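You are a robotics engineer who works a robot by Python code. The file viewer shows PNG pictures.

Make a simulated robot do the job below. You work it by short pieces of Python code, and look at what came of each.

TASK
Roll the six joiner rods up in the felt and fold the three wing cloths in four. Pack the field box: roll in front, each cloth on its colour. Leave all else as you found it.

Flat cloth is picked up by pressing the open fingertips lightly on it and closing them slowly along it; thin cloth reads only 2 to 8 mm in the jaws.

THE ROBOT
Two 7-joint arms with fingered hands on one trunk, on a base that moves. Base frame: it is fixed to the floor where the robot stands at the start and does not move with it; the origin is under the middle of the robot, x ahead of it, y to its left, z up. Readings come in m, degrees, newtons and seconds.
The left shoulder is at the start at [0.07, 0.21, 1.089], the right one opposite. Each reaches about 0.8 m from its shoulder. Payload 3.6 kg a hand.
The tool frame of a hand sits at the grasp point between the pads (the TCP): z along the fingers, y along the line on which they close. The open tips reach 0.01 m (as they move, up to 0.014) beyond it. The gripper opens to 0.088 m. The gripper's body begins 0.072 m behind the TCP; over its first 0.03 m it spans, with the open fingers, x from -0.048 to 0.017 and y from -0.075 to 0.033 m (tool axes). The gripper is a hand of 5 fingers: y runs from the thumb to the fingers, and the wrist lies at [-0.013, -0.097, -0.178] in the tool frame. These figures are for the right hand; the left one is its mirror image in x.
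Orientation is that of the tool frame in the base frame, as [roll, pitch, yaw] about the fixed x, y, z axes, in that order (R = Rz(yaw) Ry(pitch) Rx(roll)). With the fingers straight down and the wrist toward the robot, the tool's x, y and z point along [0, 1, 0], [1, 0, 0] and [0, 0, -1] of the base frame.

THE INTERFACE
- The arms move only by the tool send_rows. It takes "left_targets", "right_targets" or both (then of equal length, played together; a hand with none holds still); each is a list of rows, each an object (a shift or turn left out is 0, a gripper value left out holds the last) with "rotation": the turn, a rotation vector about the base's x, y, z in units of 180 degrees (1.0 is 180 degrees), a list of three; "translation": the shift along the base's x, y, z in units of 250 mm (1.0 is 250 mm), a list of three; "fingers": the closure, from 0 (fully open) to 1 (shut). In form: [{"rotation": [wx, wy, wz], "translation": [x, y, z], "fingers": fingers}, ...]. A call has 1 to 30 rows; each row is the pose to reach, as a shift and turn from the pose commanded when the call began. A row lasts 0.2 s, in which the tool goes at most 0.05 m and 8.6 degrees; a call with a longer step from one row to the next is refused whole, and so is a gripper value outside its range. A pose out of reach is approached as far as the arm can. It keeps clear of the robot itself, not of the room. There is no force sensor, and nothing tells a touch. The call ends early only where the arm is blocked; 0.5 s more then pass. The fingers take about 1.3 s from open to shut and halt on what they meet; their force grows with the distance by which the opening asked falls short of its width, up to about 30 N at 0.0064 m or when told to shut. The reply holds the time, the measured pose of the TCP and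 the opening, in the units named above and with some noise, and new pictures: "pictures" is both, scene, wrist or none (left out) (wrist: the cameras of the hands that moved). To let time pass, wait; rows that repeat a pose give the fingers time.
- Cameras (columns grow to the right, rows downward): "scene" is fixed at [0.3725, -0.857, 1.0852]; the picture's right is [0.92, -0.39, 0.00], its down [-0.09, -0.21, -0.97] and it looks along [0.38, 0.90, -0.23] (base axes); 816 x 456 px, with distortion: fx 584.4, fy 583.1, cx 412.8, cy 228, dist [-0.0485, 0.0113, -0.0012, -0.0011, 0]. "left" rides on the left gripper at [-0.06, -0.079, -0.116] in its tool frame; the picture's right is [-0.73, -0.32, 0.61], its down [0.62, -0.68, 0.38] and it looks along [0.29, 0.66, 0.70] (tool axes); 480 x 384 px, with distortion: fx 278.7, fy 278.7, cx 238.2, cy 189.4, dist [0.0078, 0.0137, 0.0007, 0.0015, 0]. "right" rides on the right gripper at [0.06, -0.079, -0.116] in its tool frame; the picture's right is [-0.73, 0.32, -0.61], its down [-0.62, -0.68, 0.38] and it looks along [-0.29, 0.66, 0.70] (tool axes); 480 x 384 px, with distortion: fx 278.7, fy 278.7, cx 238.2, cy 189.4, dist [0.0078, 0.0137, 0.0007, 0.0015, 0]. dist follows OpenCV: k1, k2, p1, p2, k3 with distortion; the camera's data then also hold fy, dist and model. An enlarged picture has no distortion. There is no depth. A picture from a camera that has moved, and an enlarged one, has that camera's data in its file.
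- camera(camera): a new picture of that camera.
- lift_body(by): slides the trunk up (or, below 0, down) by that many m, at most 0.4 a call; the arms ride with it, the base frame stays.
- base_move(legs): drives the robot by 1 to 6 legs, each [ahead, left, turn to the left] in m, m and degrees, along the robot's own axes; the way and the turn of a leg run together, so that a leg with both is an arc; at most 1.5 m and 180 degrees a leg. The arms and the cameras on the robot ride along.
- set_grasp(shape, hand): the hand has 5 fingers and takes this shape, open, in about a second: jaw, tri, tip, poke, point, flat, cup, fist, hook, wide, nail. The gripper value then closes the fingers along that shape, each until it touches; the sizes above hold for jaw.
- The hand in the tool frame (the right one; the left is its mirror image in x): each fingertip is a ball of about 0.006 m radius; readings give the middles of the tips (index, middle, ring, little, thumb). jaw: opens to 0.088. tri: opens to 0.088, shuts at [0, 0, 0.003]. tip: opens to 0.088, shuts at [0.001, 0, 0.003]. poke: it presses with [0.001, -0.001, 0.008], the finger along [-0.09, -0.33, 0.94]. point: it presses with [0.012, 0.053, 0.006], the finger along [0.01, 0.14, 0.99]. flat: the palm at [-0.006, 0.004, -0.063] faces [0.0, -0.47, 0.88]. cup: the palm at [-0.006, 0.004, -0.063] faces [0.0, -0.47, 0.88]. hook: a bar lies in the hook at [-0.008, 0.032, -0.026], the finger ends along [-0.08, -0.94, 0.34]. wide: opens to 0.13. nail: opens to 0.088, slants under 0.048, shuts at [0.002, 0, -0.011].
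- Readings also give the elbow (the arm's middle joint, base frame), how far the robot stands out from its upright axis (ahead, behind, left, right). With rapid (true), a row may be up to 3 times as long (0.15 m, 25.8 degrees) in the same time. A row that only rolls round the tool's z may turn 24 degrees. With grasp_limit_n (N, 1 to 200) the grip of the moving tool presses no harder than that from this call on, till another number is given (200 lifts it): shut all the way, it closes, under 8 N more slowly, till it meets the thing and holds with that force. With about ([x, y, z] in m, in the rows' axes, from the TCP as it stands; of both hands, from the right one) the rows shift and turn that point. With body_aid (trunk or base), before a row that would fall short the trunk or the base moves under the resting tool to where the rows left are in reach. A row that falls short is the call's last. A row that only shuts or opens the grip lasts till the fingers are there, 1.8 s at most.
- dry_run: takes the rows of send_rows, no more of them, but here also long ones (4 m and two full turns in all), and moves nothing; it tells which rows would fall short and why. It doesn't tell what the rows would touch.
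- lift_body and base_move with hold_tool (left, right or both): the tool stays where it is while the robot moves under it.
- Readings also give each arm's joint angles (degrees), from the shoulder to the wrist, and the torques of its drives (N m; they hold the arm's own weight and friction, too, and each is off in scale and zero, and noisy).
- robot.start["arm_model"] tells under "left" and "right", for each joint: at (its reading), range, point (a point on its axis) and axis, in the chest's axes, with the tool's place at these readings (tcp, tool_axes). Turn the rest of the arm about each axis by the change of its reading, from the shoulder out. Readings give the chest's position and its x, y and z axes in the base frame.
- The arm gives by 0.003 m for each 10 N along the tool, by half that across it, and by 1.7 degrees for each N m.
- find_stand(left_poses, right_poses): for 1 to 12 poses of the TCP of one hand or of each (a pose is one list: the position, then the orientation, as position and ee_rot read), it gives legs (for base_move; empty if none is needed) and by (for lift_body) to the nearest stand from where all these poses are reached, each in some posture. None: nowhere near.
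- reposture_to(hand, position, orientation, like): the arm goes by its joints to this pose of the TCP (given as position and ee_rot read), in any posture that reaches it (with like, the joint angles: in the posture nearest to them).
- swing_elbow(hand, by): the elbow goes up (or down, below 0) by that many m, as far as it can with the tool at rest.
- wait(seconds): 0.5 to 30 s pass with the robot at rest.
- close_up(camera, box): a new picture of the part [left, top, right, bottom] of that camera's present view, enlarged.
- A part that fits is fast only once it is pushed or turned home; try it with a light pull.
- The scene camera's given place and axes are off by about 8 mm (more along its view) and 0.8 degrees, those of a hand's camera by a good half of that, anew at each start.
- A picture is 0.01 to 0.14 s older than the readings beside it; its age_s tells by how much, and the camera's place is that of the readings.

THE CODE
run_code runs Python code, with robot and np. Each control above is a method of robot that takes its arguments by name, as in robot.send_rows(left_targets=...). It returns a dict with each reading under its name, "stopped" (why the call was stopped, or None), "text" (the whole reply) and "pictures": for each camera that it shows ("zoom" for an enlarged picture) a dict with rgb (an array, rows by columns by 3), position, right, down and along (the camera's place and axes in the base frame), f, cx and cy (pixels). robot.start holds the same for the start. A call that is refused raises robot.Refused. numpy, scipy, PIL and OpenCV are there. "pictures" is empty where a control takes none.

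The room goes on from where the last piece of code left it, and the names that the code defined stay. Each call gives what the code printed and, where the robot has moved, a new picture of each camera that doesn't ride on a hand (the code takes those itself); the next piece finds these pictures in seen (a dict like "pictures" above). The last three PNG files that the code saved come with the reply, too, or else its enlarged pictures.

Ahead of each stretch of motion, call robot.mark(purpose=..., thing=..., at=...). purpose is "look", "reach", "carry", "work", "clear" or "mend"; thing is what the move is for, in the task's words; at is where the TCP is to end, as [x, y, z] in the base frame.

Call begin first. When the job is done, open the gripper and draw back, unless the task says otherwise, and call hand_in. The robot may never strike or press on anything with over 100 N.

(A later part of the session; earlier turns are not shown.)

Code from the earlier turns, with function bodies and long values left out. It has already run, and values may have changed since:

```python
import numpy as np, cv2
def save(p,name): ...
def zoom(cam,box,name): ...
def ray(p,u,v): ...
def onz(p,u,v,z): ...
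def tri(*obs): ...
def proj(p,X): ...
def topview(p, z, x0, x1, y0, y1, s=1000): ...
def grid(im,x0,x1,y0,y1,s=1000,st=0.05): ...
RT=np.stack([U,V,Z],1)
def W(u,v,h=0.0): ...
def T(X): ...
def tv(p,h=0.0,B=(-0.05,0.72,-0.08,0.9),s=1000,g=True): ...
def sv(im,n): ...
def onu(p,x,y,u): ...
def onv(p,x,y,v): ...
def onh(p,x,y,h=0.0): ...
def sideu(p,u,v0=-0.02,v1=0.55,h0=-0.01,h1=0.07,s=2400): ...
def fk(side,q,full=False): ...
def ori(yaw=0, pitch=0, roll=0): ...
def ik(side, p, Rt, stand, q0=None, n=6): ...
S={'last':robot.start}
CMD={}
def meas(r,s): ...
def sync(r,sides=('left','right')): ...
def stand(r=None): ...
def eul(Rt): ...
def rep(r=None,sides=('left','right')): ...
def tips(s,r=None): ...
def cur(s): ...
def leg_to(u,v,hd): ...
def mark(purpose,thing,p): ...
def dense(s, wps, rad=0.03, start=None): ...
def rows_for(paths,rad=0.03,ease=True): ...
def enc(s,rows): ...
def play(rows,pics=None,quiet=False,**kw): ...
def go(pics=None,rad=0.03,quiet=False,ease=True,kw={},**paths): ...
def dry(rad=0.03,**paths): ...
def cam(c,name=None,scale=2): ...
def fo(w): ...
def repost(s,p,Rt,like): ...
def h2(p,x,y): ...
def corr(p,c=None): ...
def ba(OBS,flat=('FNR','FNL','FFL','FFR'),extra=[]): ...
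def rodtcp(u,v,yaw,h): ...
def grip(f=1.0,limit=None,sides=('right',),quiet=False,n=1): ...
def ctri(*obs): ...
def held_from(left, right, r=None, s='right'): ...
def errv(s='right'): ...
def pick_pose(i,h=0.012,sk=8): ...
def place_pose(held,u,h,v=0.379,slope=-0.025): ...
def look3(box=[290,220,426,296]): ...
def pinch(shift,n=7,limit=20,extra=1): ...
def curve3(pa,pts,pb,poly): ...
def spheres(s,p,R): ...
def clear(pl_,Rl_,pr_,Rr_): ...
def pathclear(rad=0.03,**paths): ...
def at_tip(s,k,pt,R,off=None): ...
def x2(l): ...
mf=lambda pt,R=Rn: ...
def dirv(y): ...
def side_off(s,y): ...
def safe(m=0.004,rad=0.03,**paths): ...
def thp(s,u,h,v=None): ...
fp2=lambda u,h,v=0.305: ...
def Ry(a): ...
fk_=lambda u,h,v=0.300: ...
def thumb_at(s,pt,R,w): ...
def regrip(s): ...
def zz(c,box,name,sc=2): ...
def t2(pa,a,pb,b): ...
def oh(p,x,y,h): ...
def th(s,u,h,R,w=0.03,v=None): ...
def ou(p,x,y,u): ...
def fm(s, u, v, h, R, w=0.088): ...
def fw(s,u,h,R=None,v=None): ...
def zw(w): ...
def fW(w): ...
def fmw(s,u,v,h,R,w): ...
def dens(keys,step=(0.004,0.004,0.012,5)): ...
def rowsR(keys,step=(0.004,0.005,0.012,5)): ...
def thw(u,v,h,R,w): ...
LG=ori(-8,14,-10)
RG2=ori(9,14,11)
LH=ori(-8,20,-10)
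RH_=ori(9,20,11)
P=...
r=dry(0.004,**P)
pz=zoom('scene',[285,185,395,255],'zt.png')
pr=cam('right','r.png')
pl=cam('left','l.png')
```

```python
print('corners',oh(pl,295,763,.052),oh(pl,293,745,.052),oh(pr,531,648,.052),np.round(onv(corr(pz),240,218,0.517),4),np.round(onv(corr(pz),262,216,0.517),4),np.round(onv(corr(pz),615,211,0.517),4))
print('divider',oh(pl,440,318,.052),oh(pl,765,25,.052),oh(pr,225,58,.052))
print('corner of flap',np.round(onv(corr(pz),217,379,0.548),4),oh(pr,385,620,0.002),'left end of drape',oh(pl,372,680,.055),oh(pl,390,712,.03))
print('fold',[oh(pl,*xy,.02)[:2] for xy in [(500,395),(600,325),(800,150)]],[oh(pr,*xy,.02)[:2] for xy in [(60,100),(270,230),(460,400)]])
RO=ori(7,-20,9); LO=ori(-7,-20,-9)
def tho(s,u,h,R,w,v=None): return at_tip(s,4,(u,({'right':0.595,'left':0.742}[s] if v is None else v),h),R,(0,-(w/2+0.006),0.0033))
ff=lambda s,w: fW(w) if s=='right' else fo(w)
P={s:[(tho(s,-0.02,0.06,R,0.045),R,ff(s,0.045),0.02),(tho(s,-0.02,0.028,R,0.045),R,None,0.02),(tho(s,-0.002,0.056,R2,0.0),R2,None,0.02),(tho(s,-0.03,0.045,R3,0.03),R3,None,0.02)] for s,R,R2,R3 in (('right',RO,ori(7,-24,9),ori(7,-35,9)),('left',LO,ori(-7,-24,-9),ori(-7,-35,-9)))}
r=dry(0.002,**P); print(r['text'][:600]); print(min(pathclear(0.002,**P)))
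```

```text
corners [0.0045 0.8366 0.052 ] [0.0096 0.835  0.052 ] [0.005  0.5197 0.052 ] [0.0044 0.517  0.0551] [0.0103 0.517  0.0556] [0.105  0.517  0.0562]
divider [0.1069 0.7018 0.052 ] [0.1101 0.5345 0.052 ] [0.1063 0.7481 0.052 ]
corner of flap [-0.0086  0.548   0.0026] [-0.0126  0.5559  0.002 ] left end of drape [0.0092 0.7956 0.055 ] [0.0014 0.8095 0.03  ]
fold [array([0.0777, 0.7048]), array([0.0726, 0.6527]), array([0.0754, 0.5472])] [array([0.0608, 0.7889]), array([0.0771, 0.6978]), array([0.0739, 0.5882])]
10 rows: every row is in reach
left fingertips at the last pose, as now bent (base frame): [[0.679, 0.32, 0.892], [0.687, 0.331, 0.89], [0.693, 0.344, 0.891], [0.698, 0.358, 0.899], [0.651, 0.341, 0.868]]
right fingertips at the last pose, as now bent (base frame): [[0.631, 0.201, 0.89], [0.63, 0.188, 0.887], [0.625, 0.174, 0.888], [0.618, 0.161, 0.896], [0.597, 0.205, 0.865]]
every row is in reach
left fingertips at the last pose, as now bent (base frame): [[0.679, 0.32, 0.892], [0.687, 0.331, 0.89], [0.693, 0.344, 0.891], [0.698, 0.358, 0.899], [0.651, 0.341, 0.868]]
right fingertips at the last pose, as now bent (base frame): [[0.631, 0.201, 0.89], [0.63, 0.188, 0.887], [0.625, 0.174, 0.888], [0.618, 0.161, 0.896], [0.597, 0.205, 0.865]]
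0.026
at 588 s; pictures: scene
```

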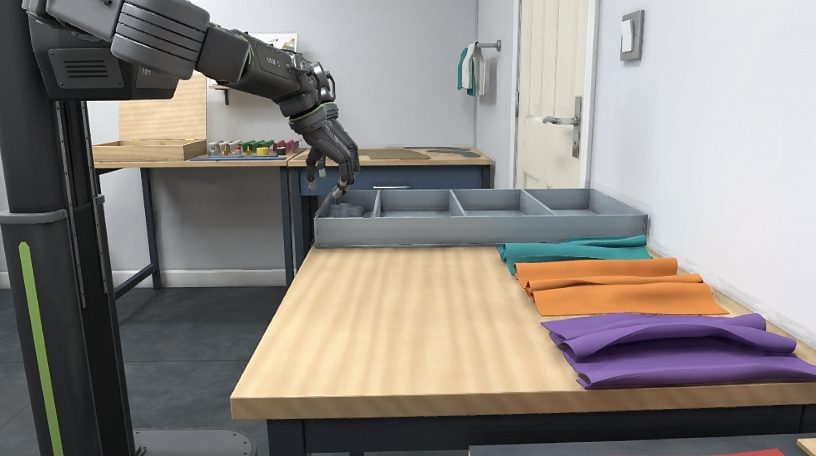

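```python
OR={'right':lambda p:ori(7,p,9),'left':lambda p:ori(-7,p,-9)}
P={s:[(tho(s,-0.018,0.062,OR[s](-12),0.045),OR[s](-12),ff(s,0.045),0.015),(tho(s,-0.014,0.031,OR[s](-19),0.045),OR[s](-19),None,0.01),(tho(s,-0.001,0.030,OR[s](-19),0.045),OR[s](-19),None,0.004),(tho(s,-0.001,0.046,OR[s](-19),0.045),OR[s](-19),None,0.004)] for s in OR}
safe(rad=0.003,**P)
rows=rows_for(P,0.003,False)
for s in OR:
    for (u,h,w,pit) in [(-0.001,0.048,0.034,-20),(-0.001,0.050,0.022,-22),(-0.001,0.052,0.012,-23),(0,0.054,0.003,-23),(0,0.056,0,-23),(0,0.057,0,-23),(0,0.058,0,-23)]:
        R=OR[s](pit); rows[s].append((tho(s,u,h,R,w),R,ff(s,w) if w>0 else 1.0))
r=robot.dry_run(left_targets=enc('left',rows['left']),right_targets=enc('right',rows['right'])); assert 'every row' in r['text'], r['text']
mark('reach','felt, outer flap',tuple(rows['right'][-1][0]))
play(rows,grasp_limit_n=14)
z1=zz('right',[0,100,350,380],'z1.png'); z2=zz('left',[130,100,480,380],'z2.png'); pz=zoom('scene',[285,175,395,255],'zt.png'); pz['cam']='scene'
```

```text
clear 0.025
t 593.0 stopped None stand [-0.423  0.662  0.4    1.239]
  right at [0.0045 0.5957 0.0633] [  7.4 -23.1   8.9] err [ 0.2  0.7 -0. ] w 0.0002 q [50, 45, -101, 127, -19, -71, 102]
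  left at [0.004  0.7425 0.0655] [ -7.2 -23.2  -8.8] err [-0.2  0.5  2.2] w 0.0 q [46, 48, -96, 128, -20, -68, 99]
zt.png (453, 816, 3) {'f': 3291.6, 'cx': 818.4, 'cy': 299.4}
at 594 s; pictures: scene, z1.png, z2.png, zt.png
```

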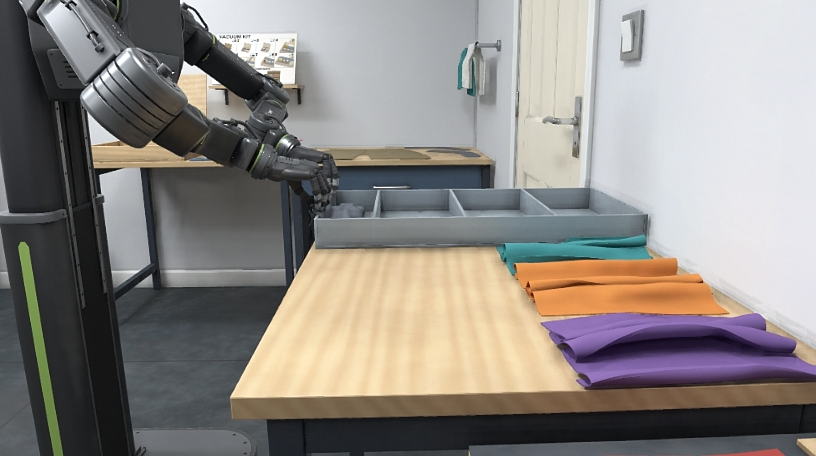

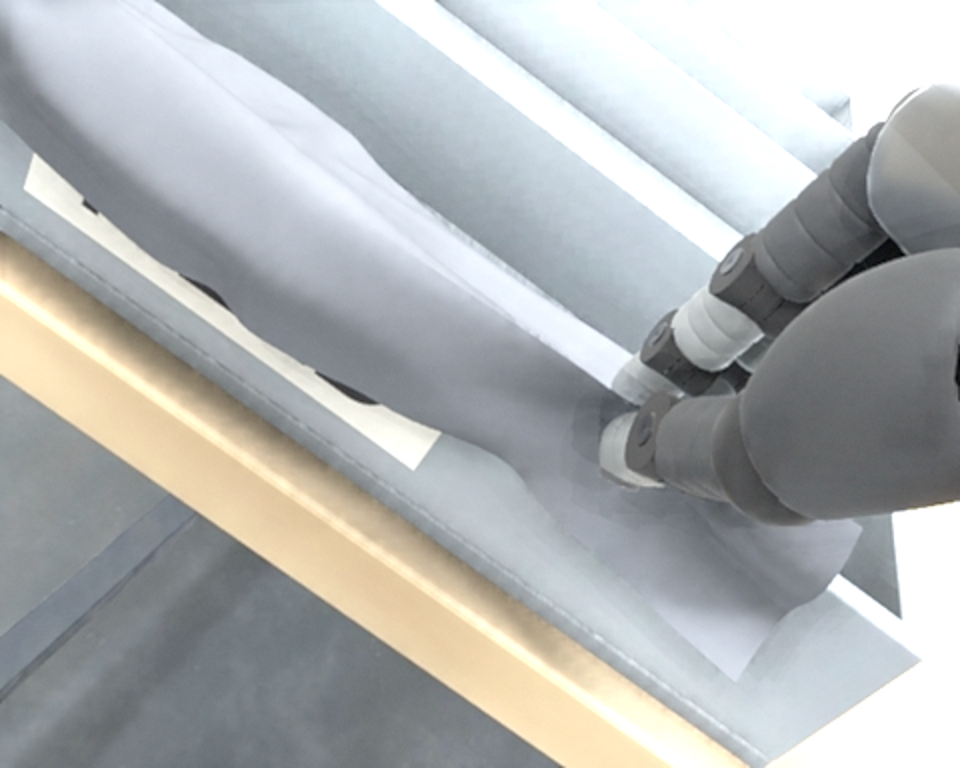

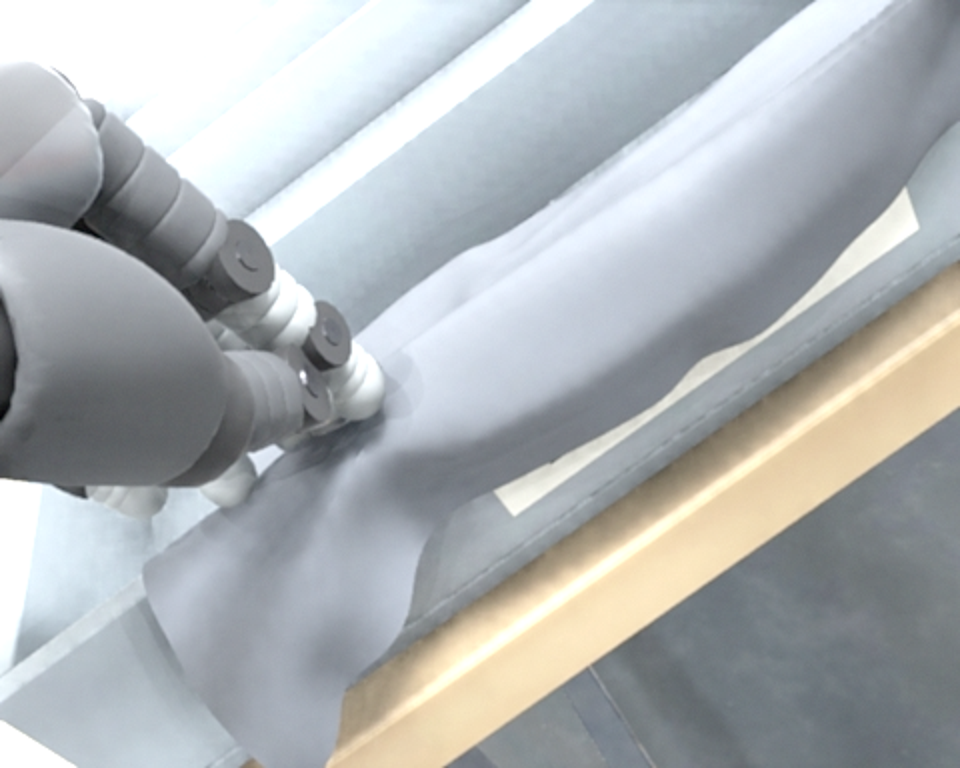

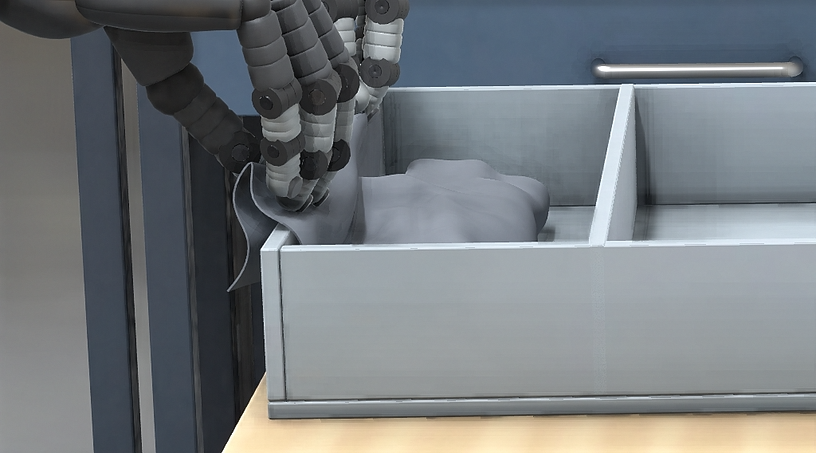

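```python
P=dict(left=[(tho('left',-0.012,0.068,OR['left'](-24),0.02),OR['left'](-24),fo(0.02),0.005),(tho('left',-0.035,0.062,OR['left'](-26),0.04,0.73),OR['left'](-26),fo(0.04),0.008)],
       right=[((0.010,0.597,0.067),OR['right'](-14),None,0.003),((0.024,0.597,0.060),OR['right'](8),None,0.003)])
safe(rad=0.004,**P)
r=dry(0.004,**P); assert 'every row' in r['text'], r['text']
mark('work','felt, outer flap',(0.024,0.597,0.060))
go(rad=0.004,**P)
z1=zz('right',[0,100,350,380],'z1.png'); z2=zz('left',[130,100,480,380],'z2.png'); pz=zoom('scene',[285,175,395,255],'zt.png'); pz['cam']='scene'
```

```text
clear 0.039
9 rows: every row is in reach
left fingertips at the last pose, as now bent (base frame): [[0.659, 0.315, 0.896], [0.67, 0.325, 0.894], [0.673, 0.341, 0.894], [0.679, 0.354, 0.904], [0.665, 0.319, 0.899]]
right fingertips at the last pose, as now bent (base frame): [[0.653, 0.19, 0.876], [0.649, 0.178, 0.874], [0.642, 0.165, 0.877], [0.639, 0.151, 0.884], [0.64, 0.189, 0.877]]
t 597.5 stopped None stand [-0.423  0.662  0.3    1.239]
  left at [-0.0109  0.7291  0.0773] [ -7.1 -26.   -9. ] err [2.2 1.2 1. ] w 0.0384 q [45, 46, -97, 131, -24, -73, 99]
  right at [0.0189 0.5992 0.0623] [7.1 8.3 9.1] err [-5.1  2.2  2.3] w 0.0002 q [65, 41, -95, 117, 36, -66, 84]
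zt.png (453, 816, 3) {'f': 3291.6, 'cx': 818.4, 'cy': 299.4}
at 598 s; pictures: scene, z1.png, z2.png, zt.png
```

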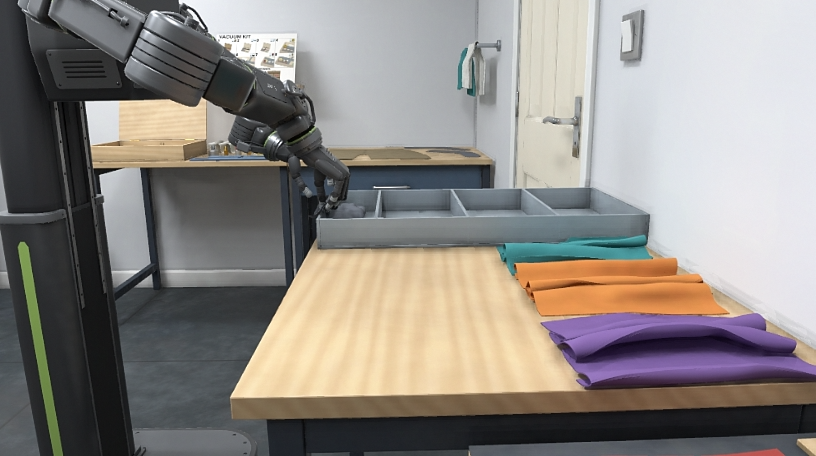

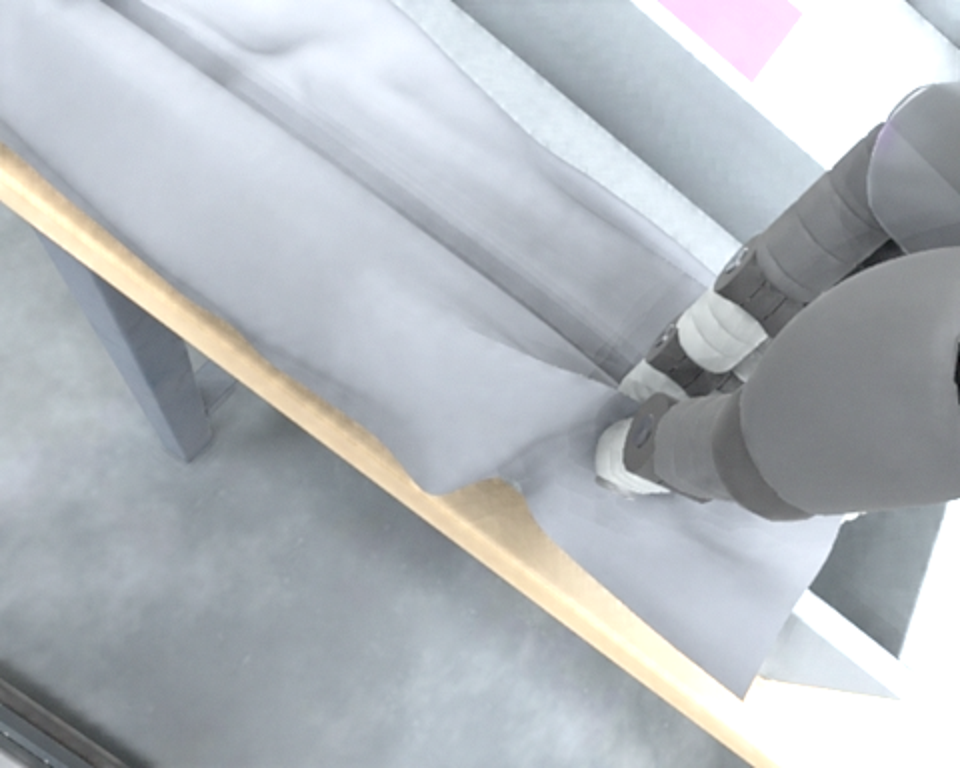

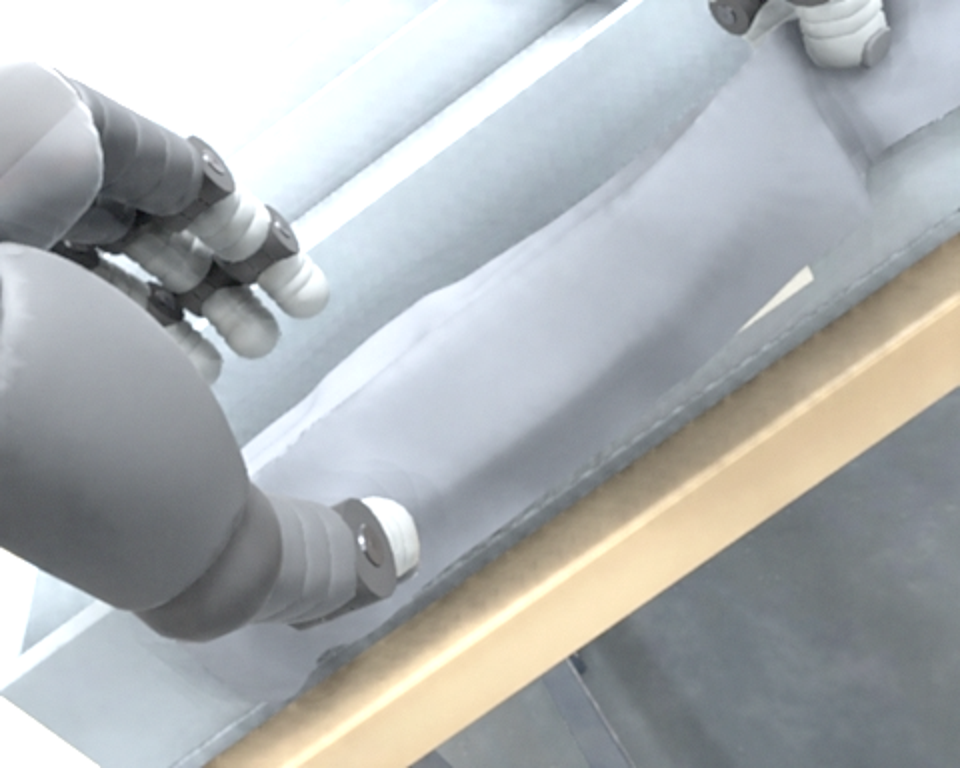

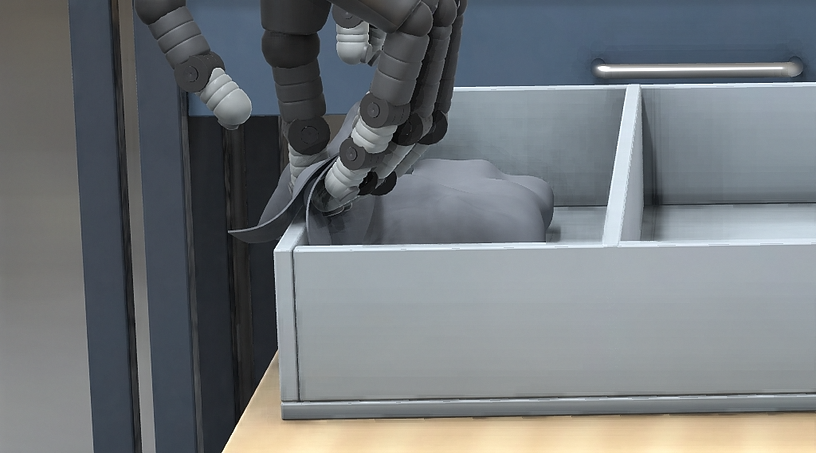

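```python
RJ=ori(12,2,16); LJ=ori(-9,-26,-12)
P=dict(right=[((0.028,0.597,0.067),ori(9,3,12),None,0.004),((0.044,0.596,0.057),RJ,None,0.004)],
       left=[(tho('left',-0.035,0.055,LJ,0.04,0.685),LJ,None,0.01)])
safe(rad=0.004,**P)
r=dry(0.004,**P); assert 'every row' in r['text'], r['text']
go(rad=0.004,**P)
print(tips('left'))
z1=zz('right',[0,100,350,380],'z1.png'); z2=zz('left',[130,100,480,380],'z2.png'); pz=zoom('scene',[285,175,395,255],'zt.png'); pz['cam']='scene'
```

```text
clear 0.069
8 rows: every row is in reach
left fingertips at the last pose, as now bent (base frame): [[0.663, 0.262, 0.901], [0.672, 0.274, 0.898], [0.679, 0.286, 0.898], [0.685, 0.298, 0.906], [0.625, 0.29, 0.877]]
right fingertips at the last pose, as now bent (base frame): [[0.669, 0.181, 0.875], [0.665, 0.171, 0.872], [0.66, 0.157, 0.872], [0.66, 0.142, 0.877], [0.657, 0.18, 0.873]]
!! clock: 600.3
left_position: [0.645, 0.2785, 0.8928]
left_ee_rot: [153.1, 10.5, 54.0]
left_width: 0.0384
left_shape: jaw
left_fingertips: [[-0.0046, 0.0258, 0.0025], [0.0101, 0.0269, 0.0027], [0.0239, 0.0258, -0.0005], [0.0356, 0.0281, -0.0093], [-0.0008, -0.0268, 0.0038]]
left_joint angles: [44.6, 39.3, -96.9, 125.9, -24.5, -71.2, 99.6]
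left_joint torques: [8.48, 2.35, 4.26, 2.81, -0.69, 0.16, 0.14]
left_elbow: [0.6305, 0.6724, 1.055]
right_position: [0.6574, 0.1833, 0.8834]
right_ee_rot: [-177.0, -16.4, 79.4]
right_width: 0.0002
right_shape: wide
right_fingertips: [[0.0042, -0.0083, -0.0006], [-0.0082, -0.0056, 0.0008], [-0.0229, -0.0023, -0.0005], [-0.0359, 0.0004, -0.0102], [0.0028, -0.022, 0.0054]]
right_joint angles: [62.6, 44.9, -94.0, 114.8, 32.5, -51.5, 81.1]
right_joint torques: [13.87, 2.19, 10.39, -3.77, -3.03, -0.61, -0.09]
right_elbow: [0.3692, -0.0694, 1.13]
left joints allow a turn about the tool's z of: [300.0, -60.0]
right joints allow a turn about the tool's z of: [150.0, -50.0]
trunk travel left (down, up): [-0.776, 0.164]
robot x, y, heading: [0.2571, 0.4114, -21.5]
stands out: [0.5, 0.267, 0.445, 0.47]
chest position: [0.2555, 0.4111, 1.24]
chest axes: [[0.9301, -0.3674, 0.0032], [0.3674, 0.9301, 0.0006], [-0.0032, 0.0007, 1.0]]
t 600.3 stopped None stand [-0.423  0.662  0.3    1.24 ]
  left at [-0.0134  0.6823  0.0718] [ -8.9 -26.4 -11.7] err [-0.1  0.1  2.5] w 0.0384 q [45, 39, -97, 126, -24, -71, 100]
  right at [0.0335 0.5986 0.0624] [12.   2.9 16.4] err [-10.5   2.6   5.4] w 0.0002 q [63, 45, -94, 115, 32, -52, 81]
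Traceback (most recent call last):
  File "code215", line 7, in <module>
    go(rad=0.004,**P)
    ~~^^^^^^^^^^^^^^^
  File "code12", line 85, in go
    return play(rows_for(paths,rad,ease),pics,quiet,**kw)
  File "code12", line 81, in play
    print('!!',r['text']); rep(r); sync(r,list(rows)); raise RuntimeError('move fell short')
                                                       ^^^^^^^^^^^^^^^^^^^^^^^^^^^^^^^^^^^^^
RuntimeError: move fell short
at 600 s; pictures: scene
```

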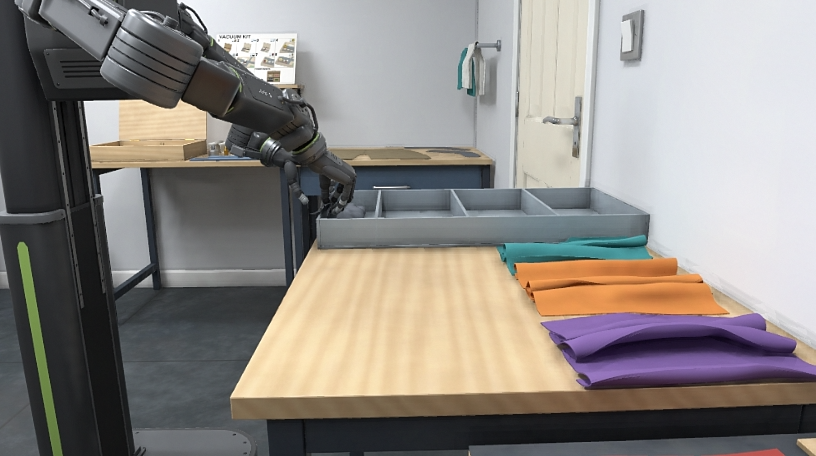

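```python
def restore(P):
    for s in P:
        p,R=P[s][-1][:2]; CMD[s]=(W(*p),RT@R)
restore(P)
mark('mend','felt, outer flap',(0.042,0.596,0.06))
go(rad=0.003,right=[((0.030,0.596,0.074),RJ,None,0.006),((0.040,0.596,0.069),RJ,None,0.004),((0.044,0.596,0.058),RJ,None,0.004)])
print(tips('right'))
z1=zz('right',[0,100,350,380],'z1.png'); z2=zz('left',[130,100,480,380],'z2.png'); pz=zoom('scene',[285,175,395,255],'zt.png'); pz['cam']='scene'
```

```text
t 602.7 stopped None stand [-0.423  0.662  0.3    1.241]
  right at [0.0447 0.5986 0.0565] [11.8  2.  16. ] err [ 0.7  2.6 -1.5] w 0.0002 q [63, 45, -95, 114, 30, -51, 82]
[[0.0439 0.6038 0.0558]
 [0.0441 0.5902 0.0511]
 [0.0464 0.5757 0.0512]
 [0.0527 0.5622 0.0564]
 [0.0373 0.5995 0.0532]]
zt.png (453, 816, 3) {'f': 3291.6, 'cx': 818.4, 'cy': 299.4}
at 603 s; pictures: scene, z1.png, z2.png, zt.png
```

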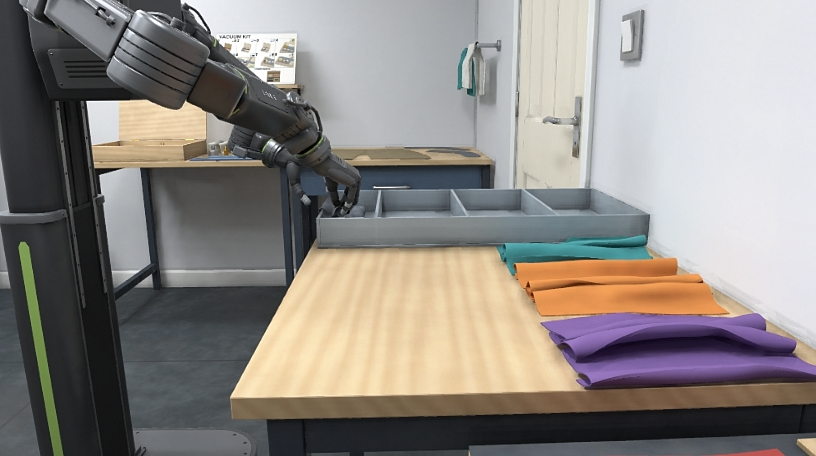

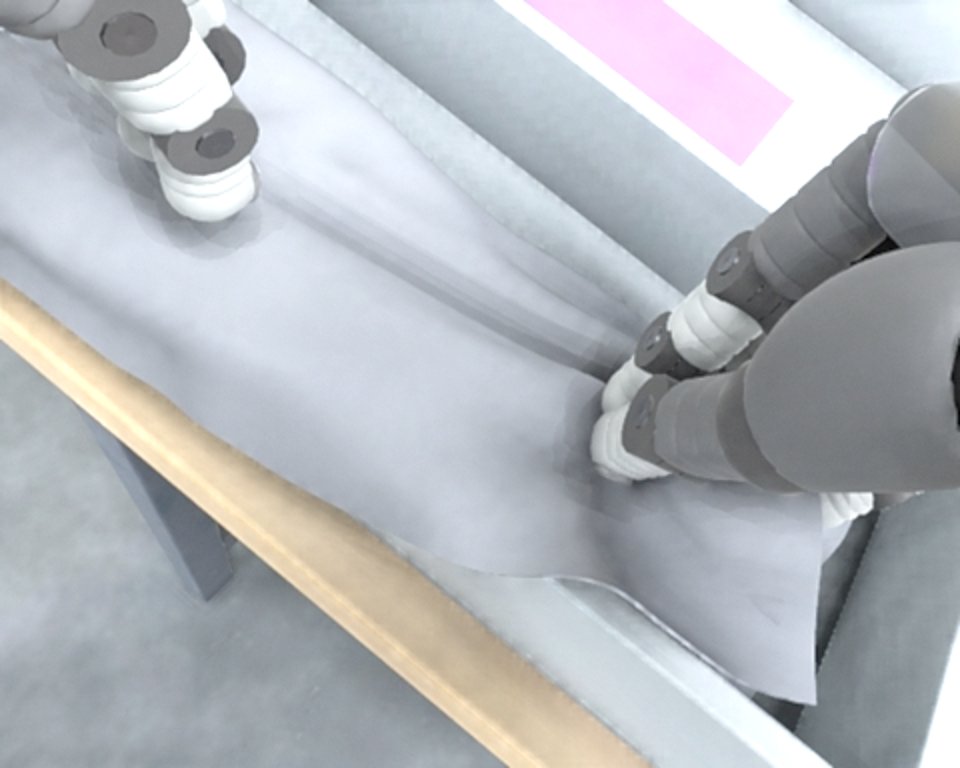

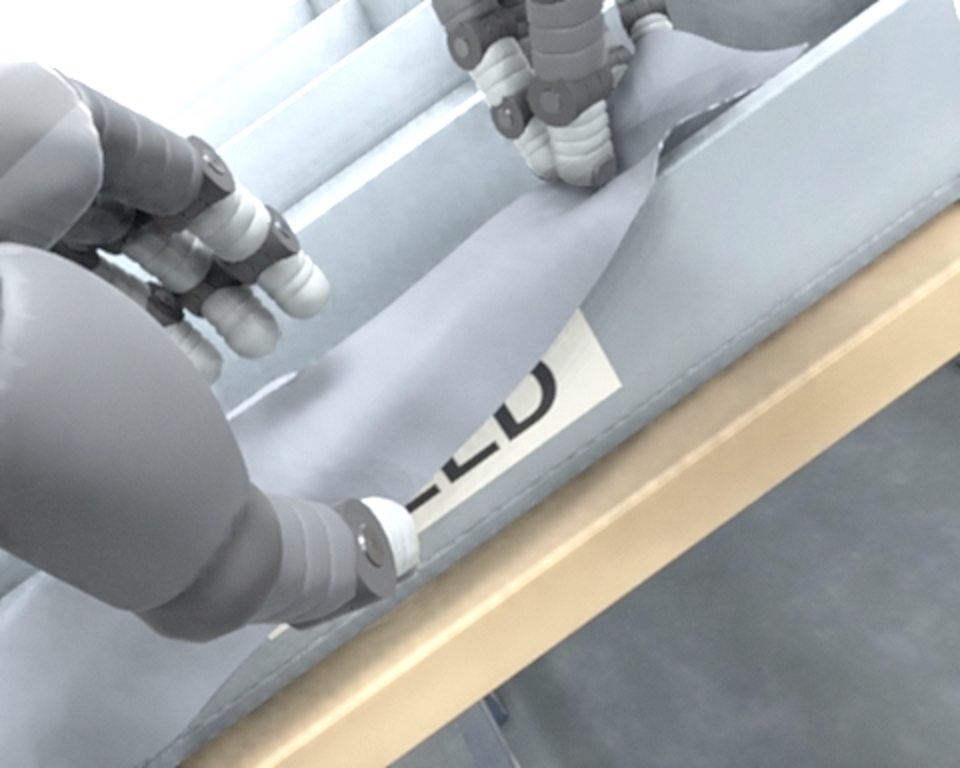

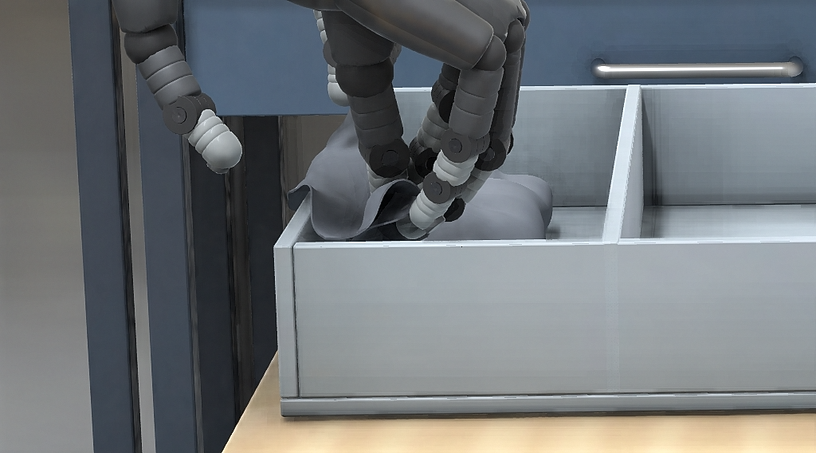

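```python
print('hairpin',[[oh(z1,*xy,h)[:2] for h in (0.045,0.055)] for xy in [(100,110),(260,200),(400,285),(520,345)]])
print('edge on wall plane',[ou(z2,*xy,0.003) for xy in [(160,760),(270,640),(410,500),(500,405),(580,308),(630,220),(660,150)]])
edgeL=[(160,760),(270,640),(410,500),(500,405),(580,308),(630,220),(655,175),(662,140)]
for q in curve3(z1,[(130,375),(230,440),(330,505),(420,550),(500,575),(570,578)],z2,edgeL): print('edge',np.round(q[0],4),q[1])
print('rim',oh(z1,570,590,.052),oh(z1,790,765,.052),oh(z2,905,8,.052),oh(z2,680,160,.052))
print(tips('left'))
```

```text
hairpin [[array([0.0234, 0.7192]), array([0.0194, 0.7114])], [array([0.0299, 0.6846]), array([0.0255, 0.6793])], [array([0.0348, 0.6526]), array([0.03  , 0.6495])], [array([0.0412, 0.6265]), array([0.036 , 0.6253])]]
edge on wall plane [array([0.003 , 0.764 , 0.0076]), array([0.003 , 0.7256, 0.0177]), array([0.003 , 0.6806, 0.0272]), array([0.003 , 0.6519, 0.0341]), array([0.003 , 0.6259, 0.0429]), array([0.003 , 0.6074, 0.0539]), array([0.003 , 0.5953, 0.0636])]
edge [-0.007   0.6747  0.037 ] 0.1
edge [-0.0055  0.6527  0.0411] 0.2
edge [-0.0044  0.6313  0.0473] 0.2
edge [-0.0026  0.6148  0.0548] 0.2
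edge [0.0013 0.6025 0.0583] 0.3
edge [0.007  0.5935 0.0607] 0.0
rim [0.0082 0.5913 0.052 ] [0.0091 0.5452 0.052 ] [0.0109 0.5271 0.052 ] [0.0136 0.5865 0.052 ]
[[ 0.0124  0.6738  0.0789]
 [ 0.017   0.6876  0.0765]
 [ 0.0181  0.7018  0.0763]
 [ 0.0195  0.715   0.0828]
 [-0.0329  0.6844  0.0539]]
at 603 s; pictures: none, as the robot has not moved
```

```python
vv=0.676
keys=[(-0.024,0.034,0.045,-32),(-0.015,0.021,0.045,-36),(-0.002,0.022,0.042,-38),(-0.002,0.036,0.028,-38),(-0.002,0.047,0.014,-38),(-0.003,0.053,0.0,-36)]
k0=[(-0.035,0.055,0.04,-26)]
rows=[]
for u,h,w,p in dens(k0+keys,(0.006,0.006,0.008,5)):
    R=ori(-9,p,-10); rows.append((tho('left',u,h,R,w,vv),R,fo(w) if w>1e-6 else 1.0))
rows+=[rows[-1]]*2
c=min(clear(p,R,*cur('right'))[0] for p,R,f in rows); print(len(rows),c); assert c>0.008
r=robot.dry_run(left_targets=enc('left',rows)); assert 'every row' in r['text'], r['text']
mark('reach','felt, outer edge',tuple(rows[-1][0]))
play({'left':rows},grasp_limit_n=16)
z1=zz('right',[0,60,350,340],'z1.png'); z2=zz('left',[130,100,480,380],'z2.png'); pz=zoom('scene',[285,175,395,255],'zt.png'); pz['cam']='scene'
```

```text
19 0.063
t 608.1 stopped None stand [-0.423  0.662  0.3    1.24 ]
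  left at [5.00e-04 6.78e-01 5.99e-02] [ -8.8 -36.1 -10.2] err [0.5 1.8 0.7] w 0.0056 q [38, 37, -95, 120, -41, -70, 102]
zt.png (453, 816, 3) {'f': 3291.6, 'cx': 818.4, 'cy': 299.4}
at 608 s; pictures: scene, z1.png, z2.png, zt.png
```

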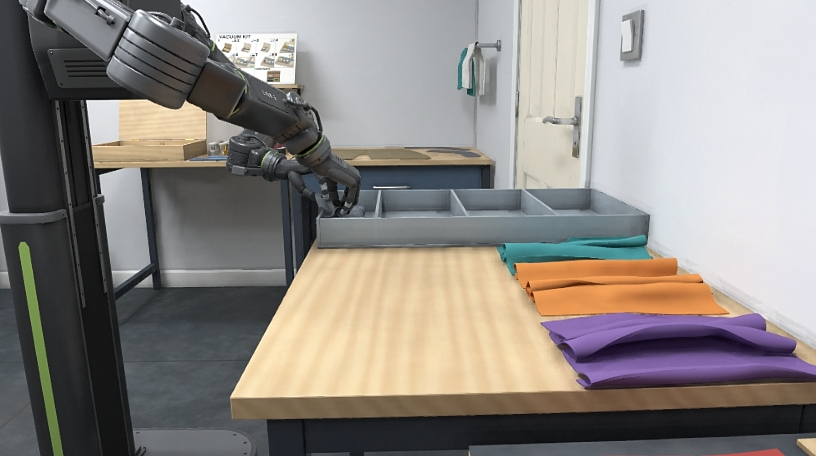

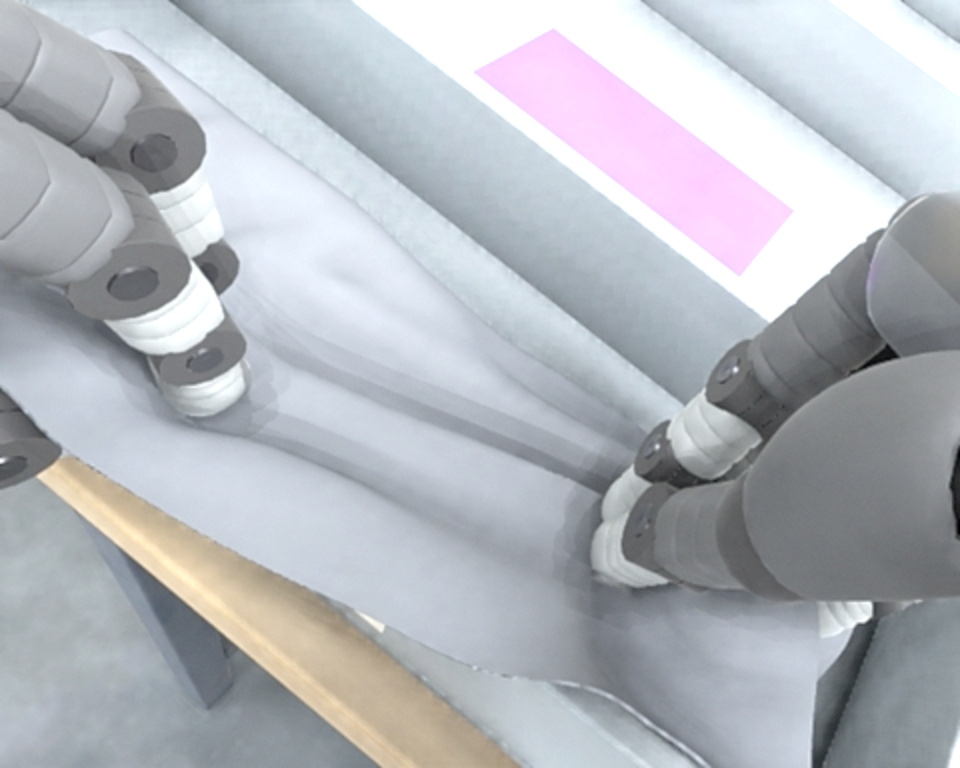

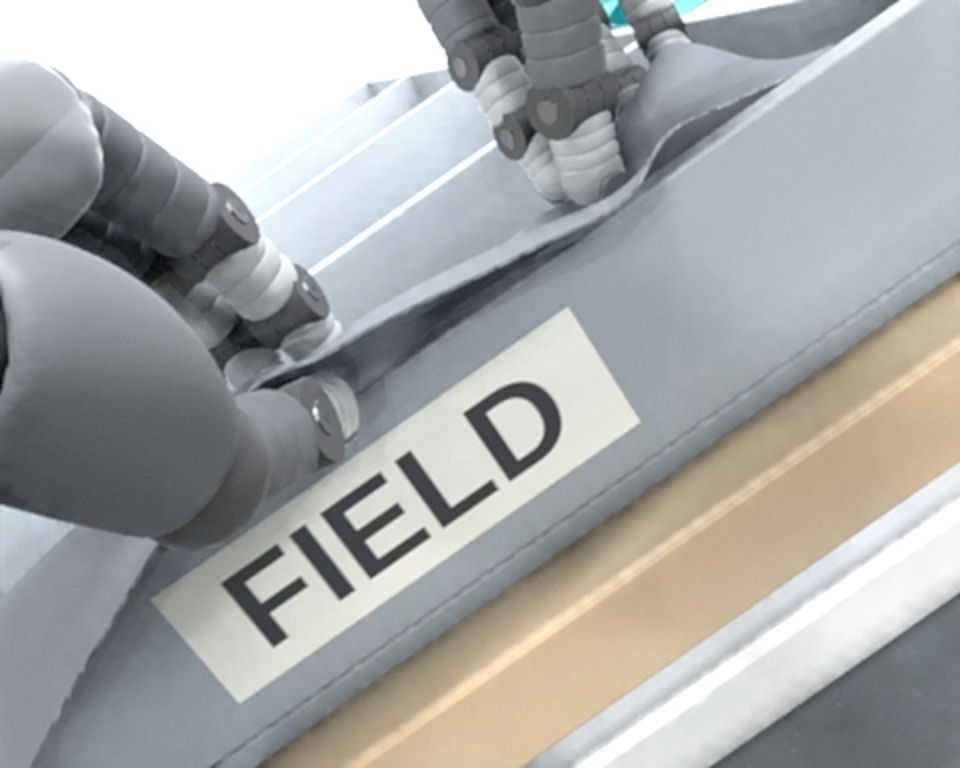

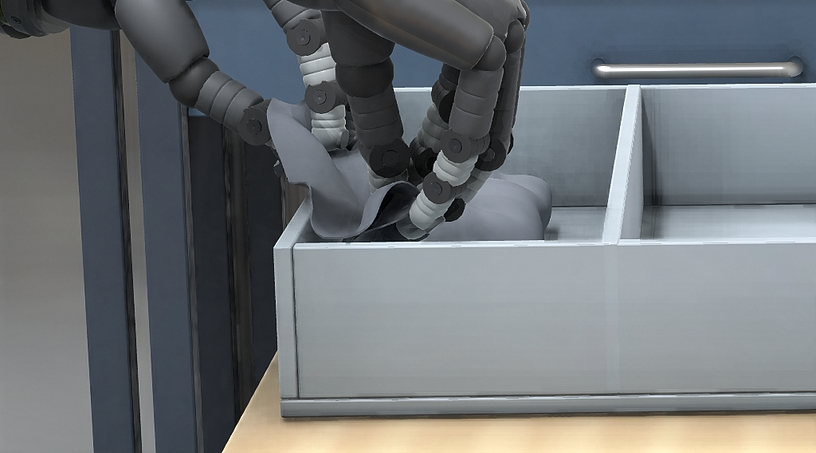

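```python
p,R=cur('left')
mark('work','felt, outer flap',(0.012,0.676,0.093))
go(left=[(p+np.array([0.002,0,0.011]),R,None,0.002)])
assert S['last']['left_width']<0.0055
print(tips('left'))
z1=zz('right',[0,60,350,340],'z1.png'); z2=zz('left',[130,100,480,380],'z2.png')
```

```text
t 610.0 stopped None stand [-0.423  0.662  0.3    1.24 ]
  left at [0.0014 0.6759 0.0706] [ -8.7 -36.1 -10.3] err [-0.6 -0.2  0.4] w 0.0038 q [36, 37, -92, 121, -40, -69, 98]
[[0.006  0.668  0.0729]
 [0.0092 0.6828 0.0714]
 [0.0066 0.6983 0.0684]
 [0.008  0.7125 0.0756]
 [0.0012 0.6746 0.0705]]
at 610 s; pictures: scene, z1.png, z2.png
```

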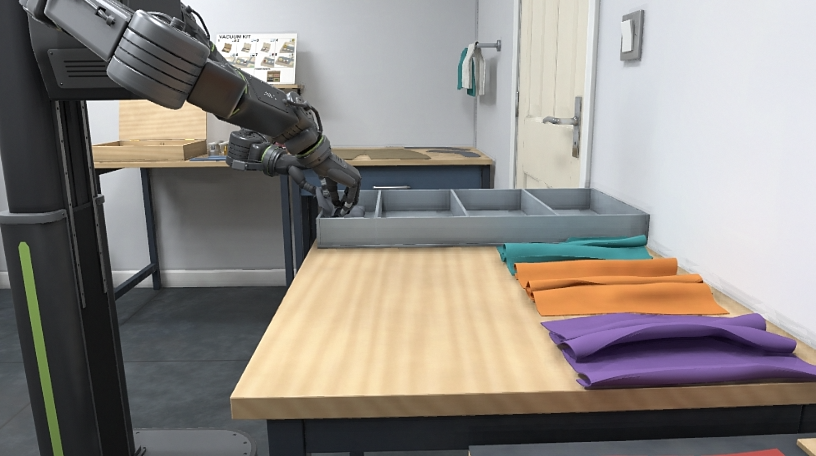

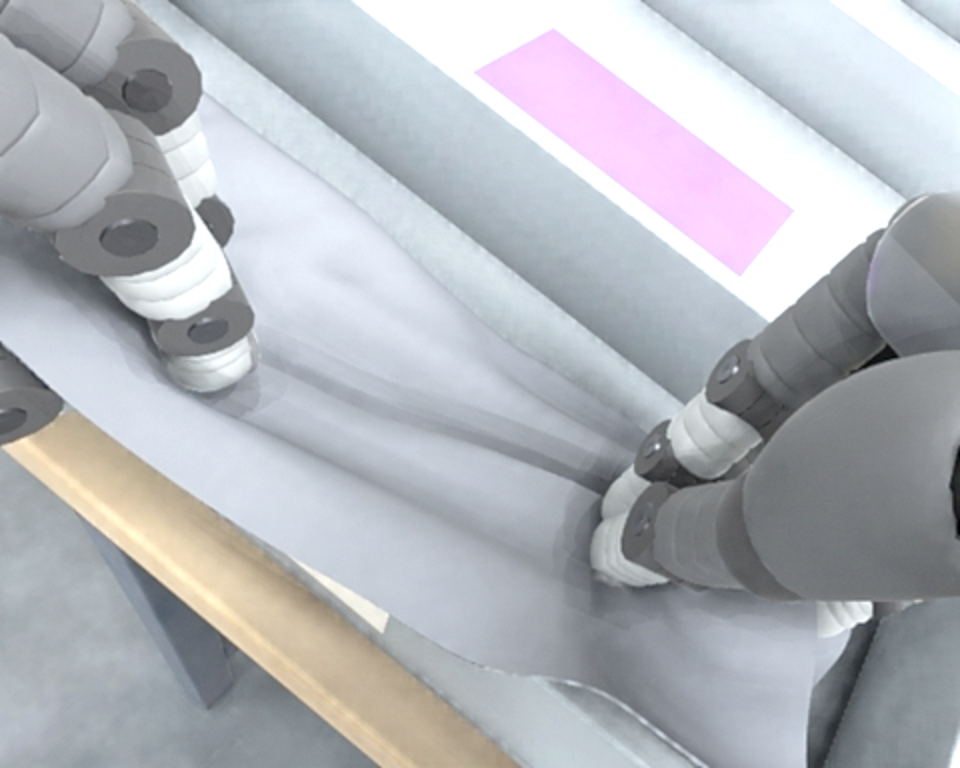

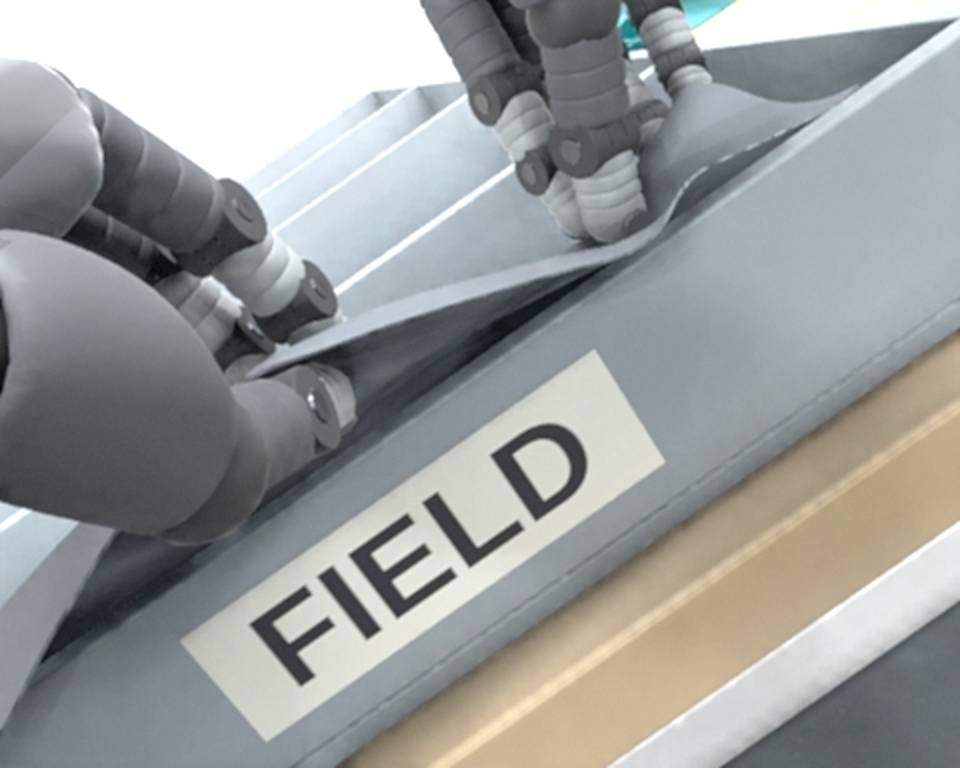

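```python
RK=ori(12,-28,14); LK=ori(-9,-28,-12)
mark('reach','felt, outer edge',tuple(tho('right',-0.035,0.06,RK,0.04,0.595)))
P=dict(right=[((0.046,0.596,0.061),RJ,fW(0.022),0.002),((0.04,0.594,0.10),ori(12,-10,15),fW(0.035),0.012),((0.0,0.592,0.108),ori(12,-20,15),fW(0.04),0.015)])
safe(rad=0.008,**P); go(rad=0.008,quiet=True,**P)
P=dict(right=[(tho('right',-0.045,0.085,RK,0.04,0.592),RK,None,0.012)],left=[((0.006,0.676,0.088),LK,None,0.004)])
safe(rad=0.008,**P)
r=dry(0.008,**P); assert 'every row' in r['text'], r['text']
go(rad=0.008,**P)
print(tips('right'))
z1=zz('right',[0,100,350,380],'z1.png'); z2=zz('left',[130,20,480,300],'z2.png'); pz=zoom('scene',[285,165,395,245],'zt.png'); pz['cam']='scene'
```

```text
clear 0.052
clear 0.019
6 rows: every row is in reach
left fingertips at the last pose, as now bent (base frame): [[0.663, 0.256, 0.912], [0.671, 0.269, 0.91], [0.674, 0.284, 0.907], [0.682, 0.297, 0.914], [0.66, 0.265, 0.911]]
right fingertips at the last pose, as now bent (base frame): [[0.628, 0.205, 0.931], [0.627, 0.191, 0.928], [0.626, 0.177, 0.928], [0.621, 0.164, 0.934], [0.581, 0.208, 0.905]]
t 615.7 stopped None stand [-0.423  0.662  0.3    1.238]
  right at [-0.0237  0.5965  0.0989] [ 12.1 -28.2  14.2] err [ 0.1  0.9 -1.1] w 0.0393 q [42, 53, -94, 135, -28, -62, 100]
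  left at [0.0066 0.6767 0.0888] [ -8.9 -28.1 -11.9] err [0.6 0.7 0.8] w 0.0039 q [40, 39, -88, 126, -24, -69, 93]
[[-0.0021  0.6069  0.1103]
 [ 0.0034  0.5943  0.1071]
 [ 0.0068  0.5802  0.1071]
 [ 0.0076  0.5657  0.1131]
 [-0.0458  0.5923  0.0839]]
zt.png (453, 816, 3) {'f': 3291.6, 'cx': 818.4, 'cy': 356.1}
at 617 s; pictures: scene, z1.png, z2.png, zt.png
```

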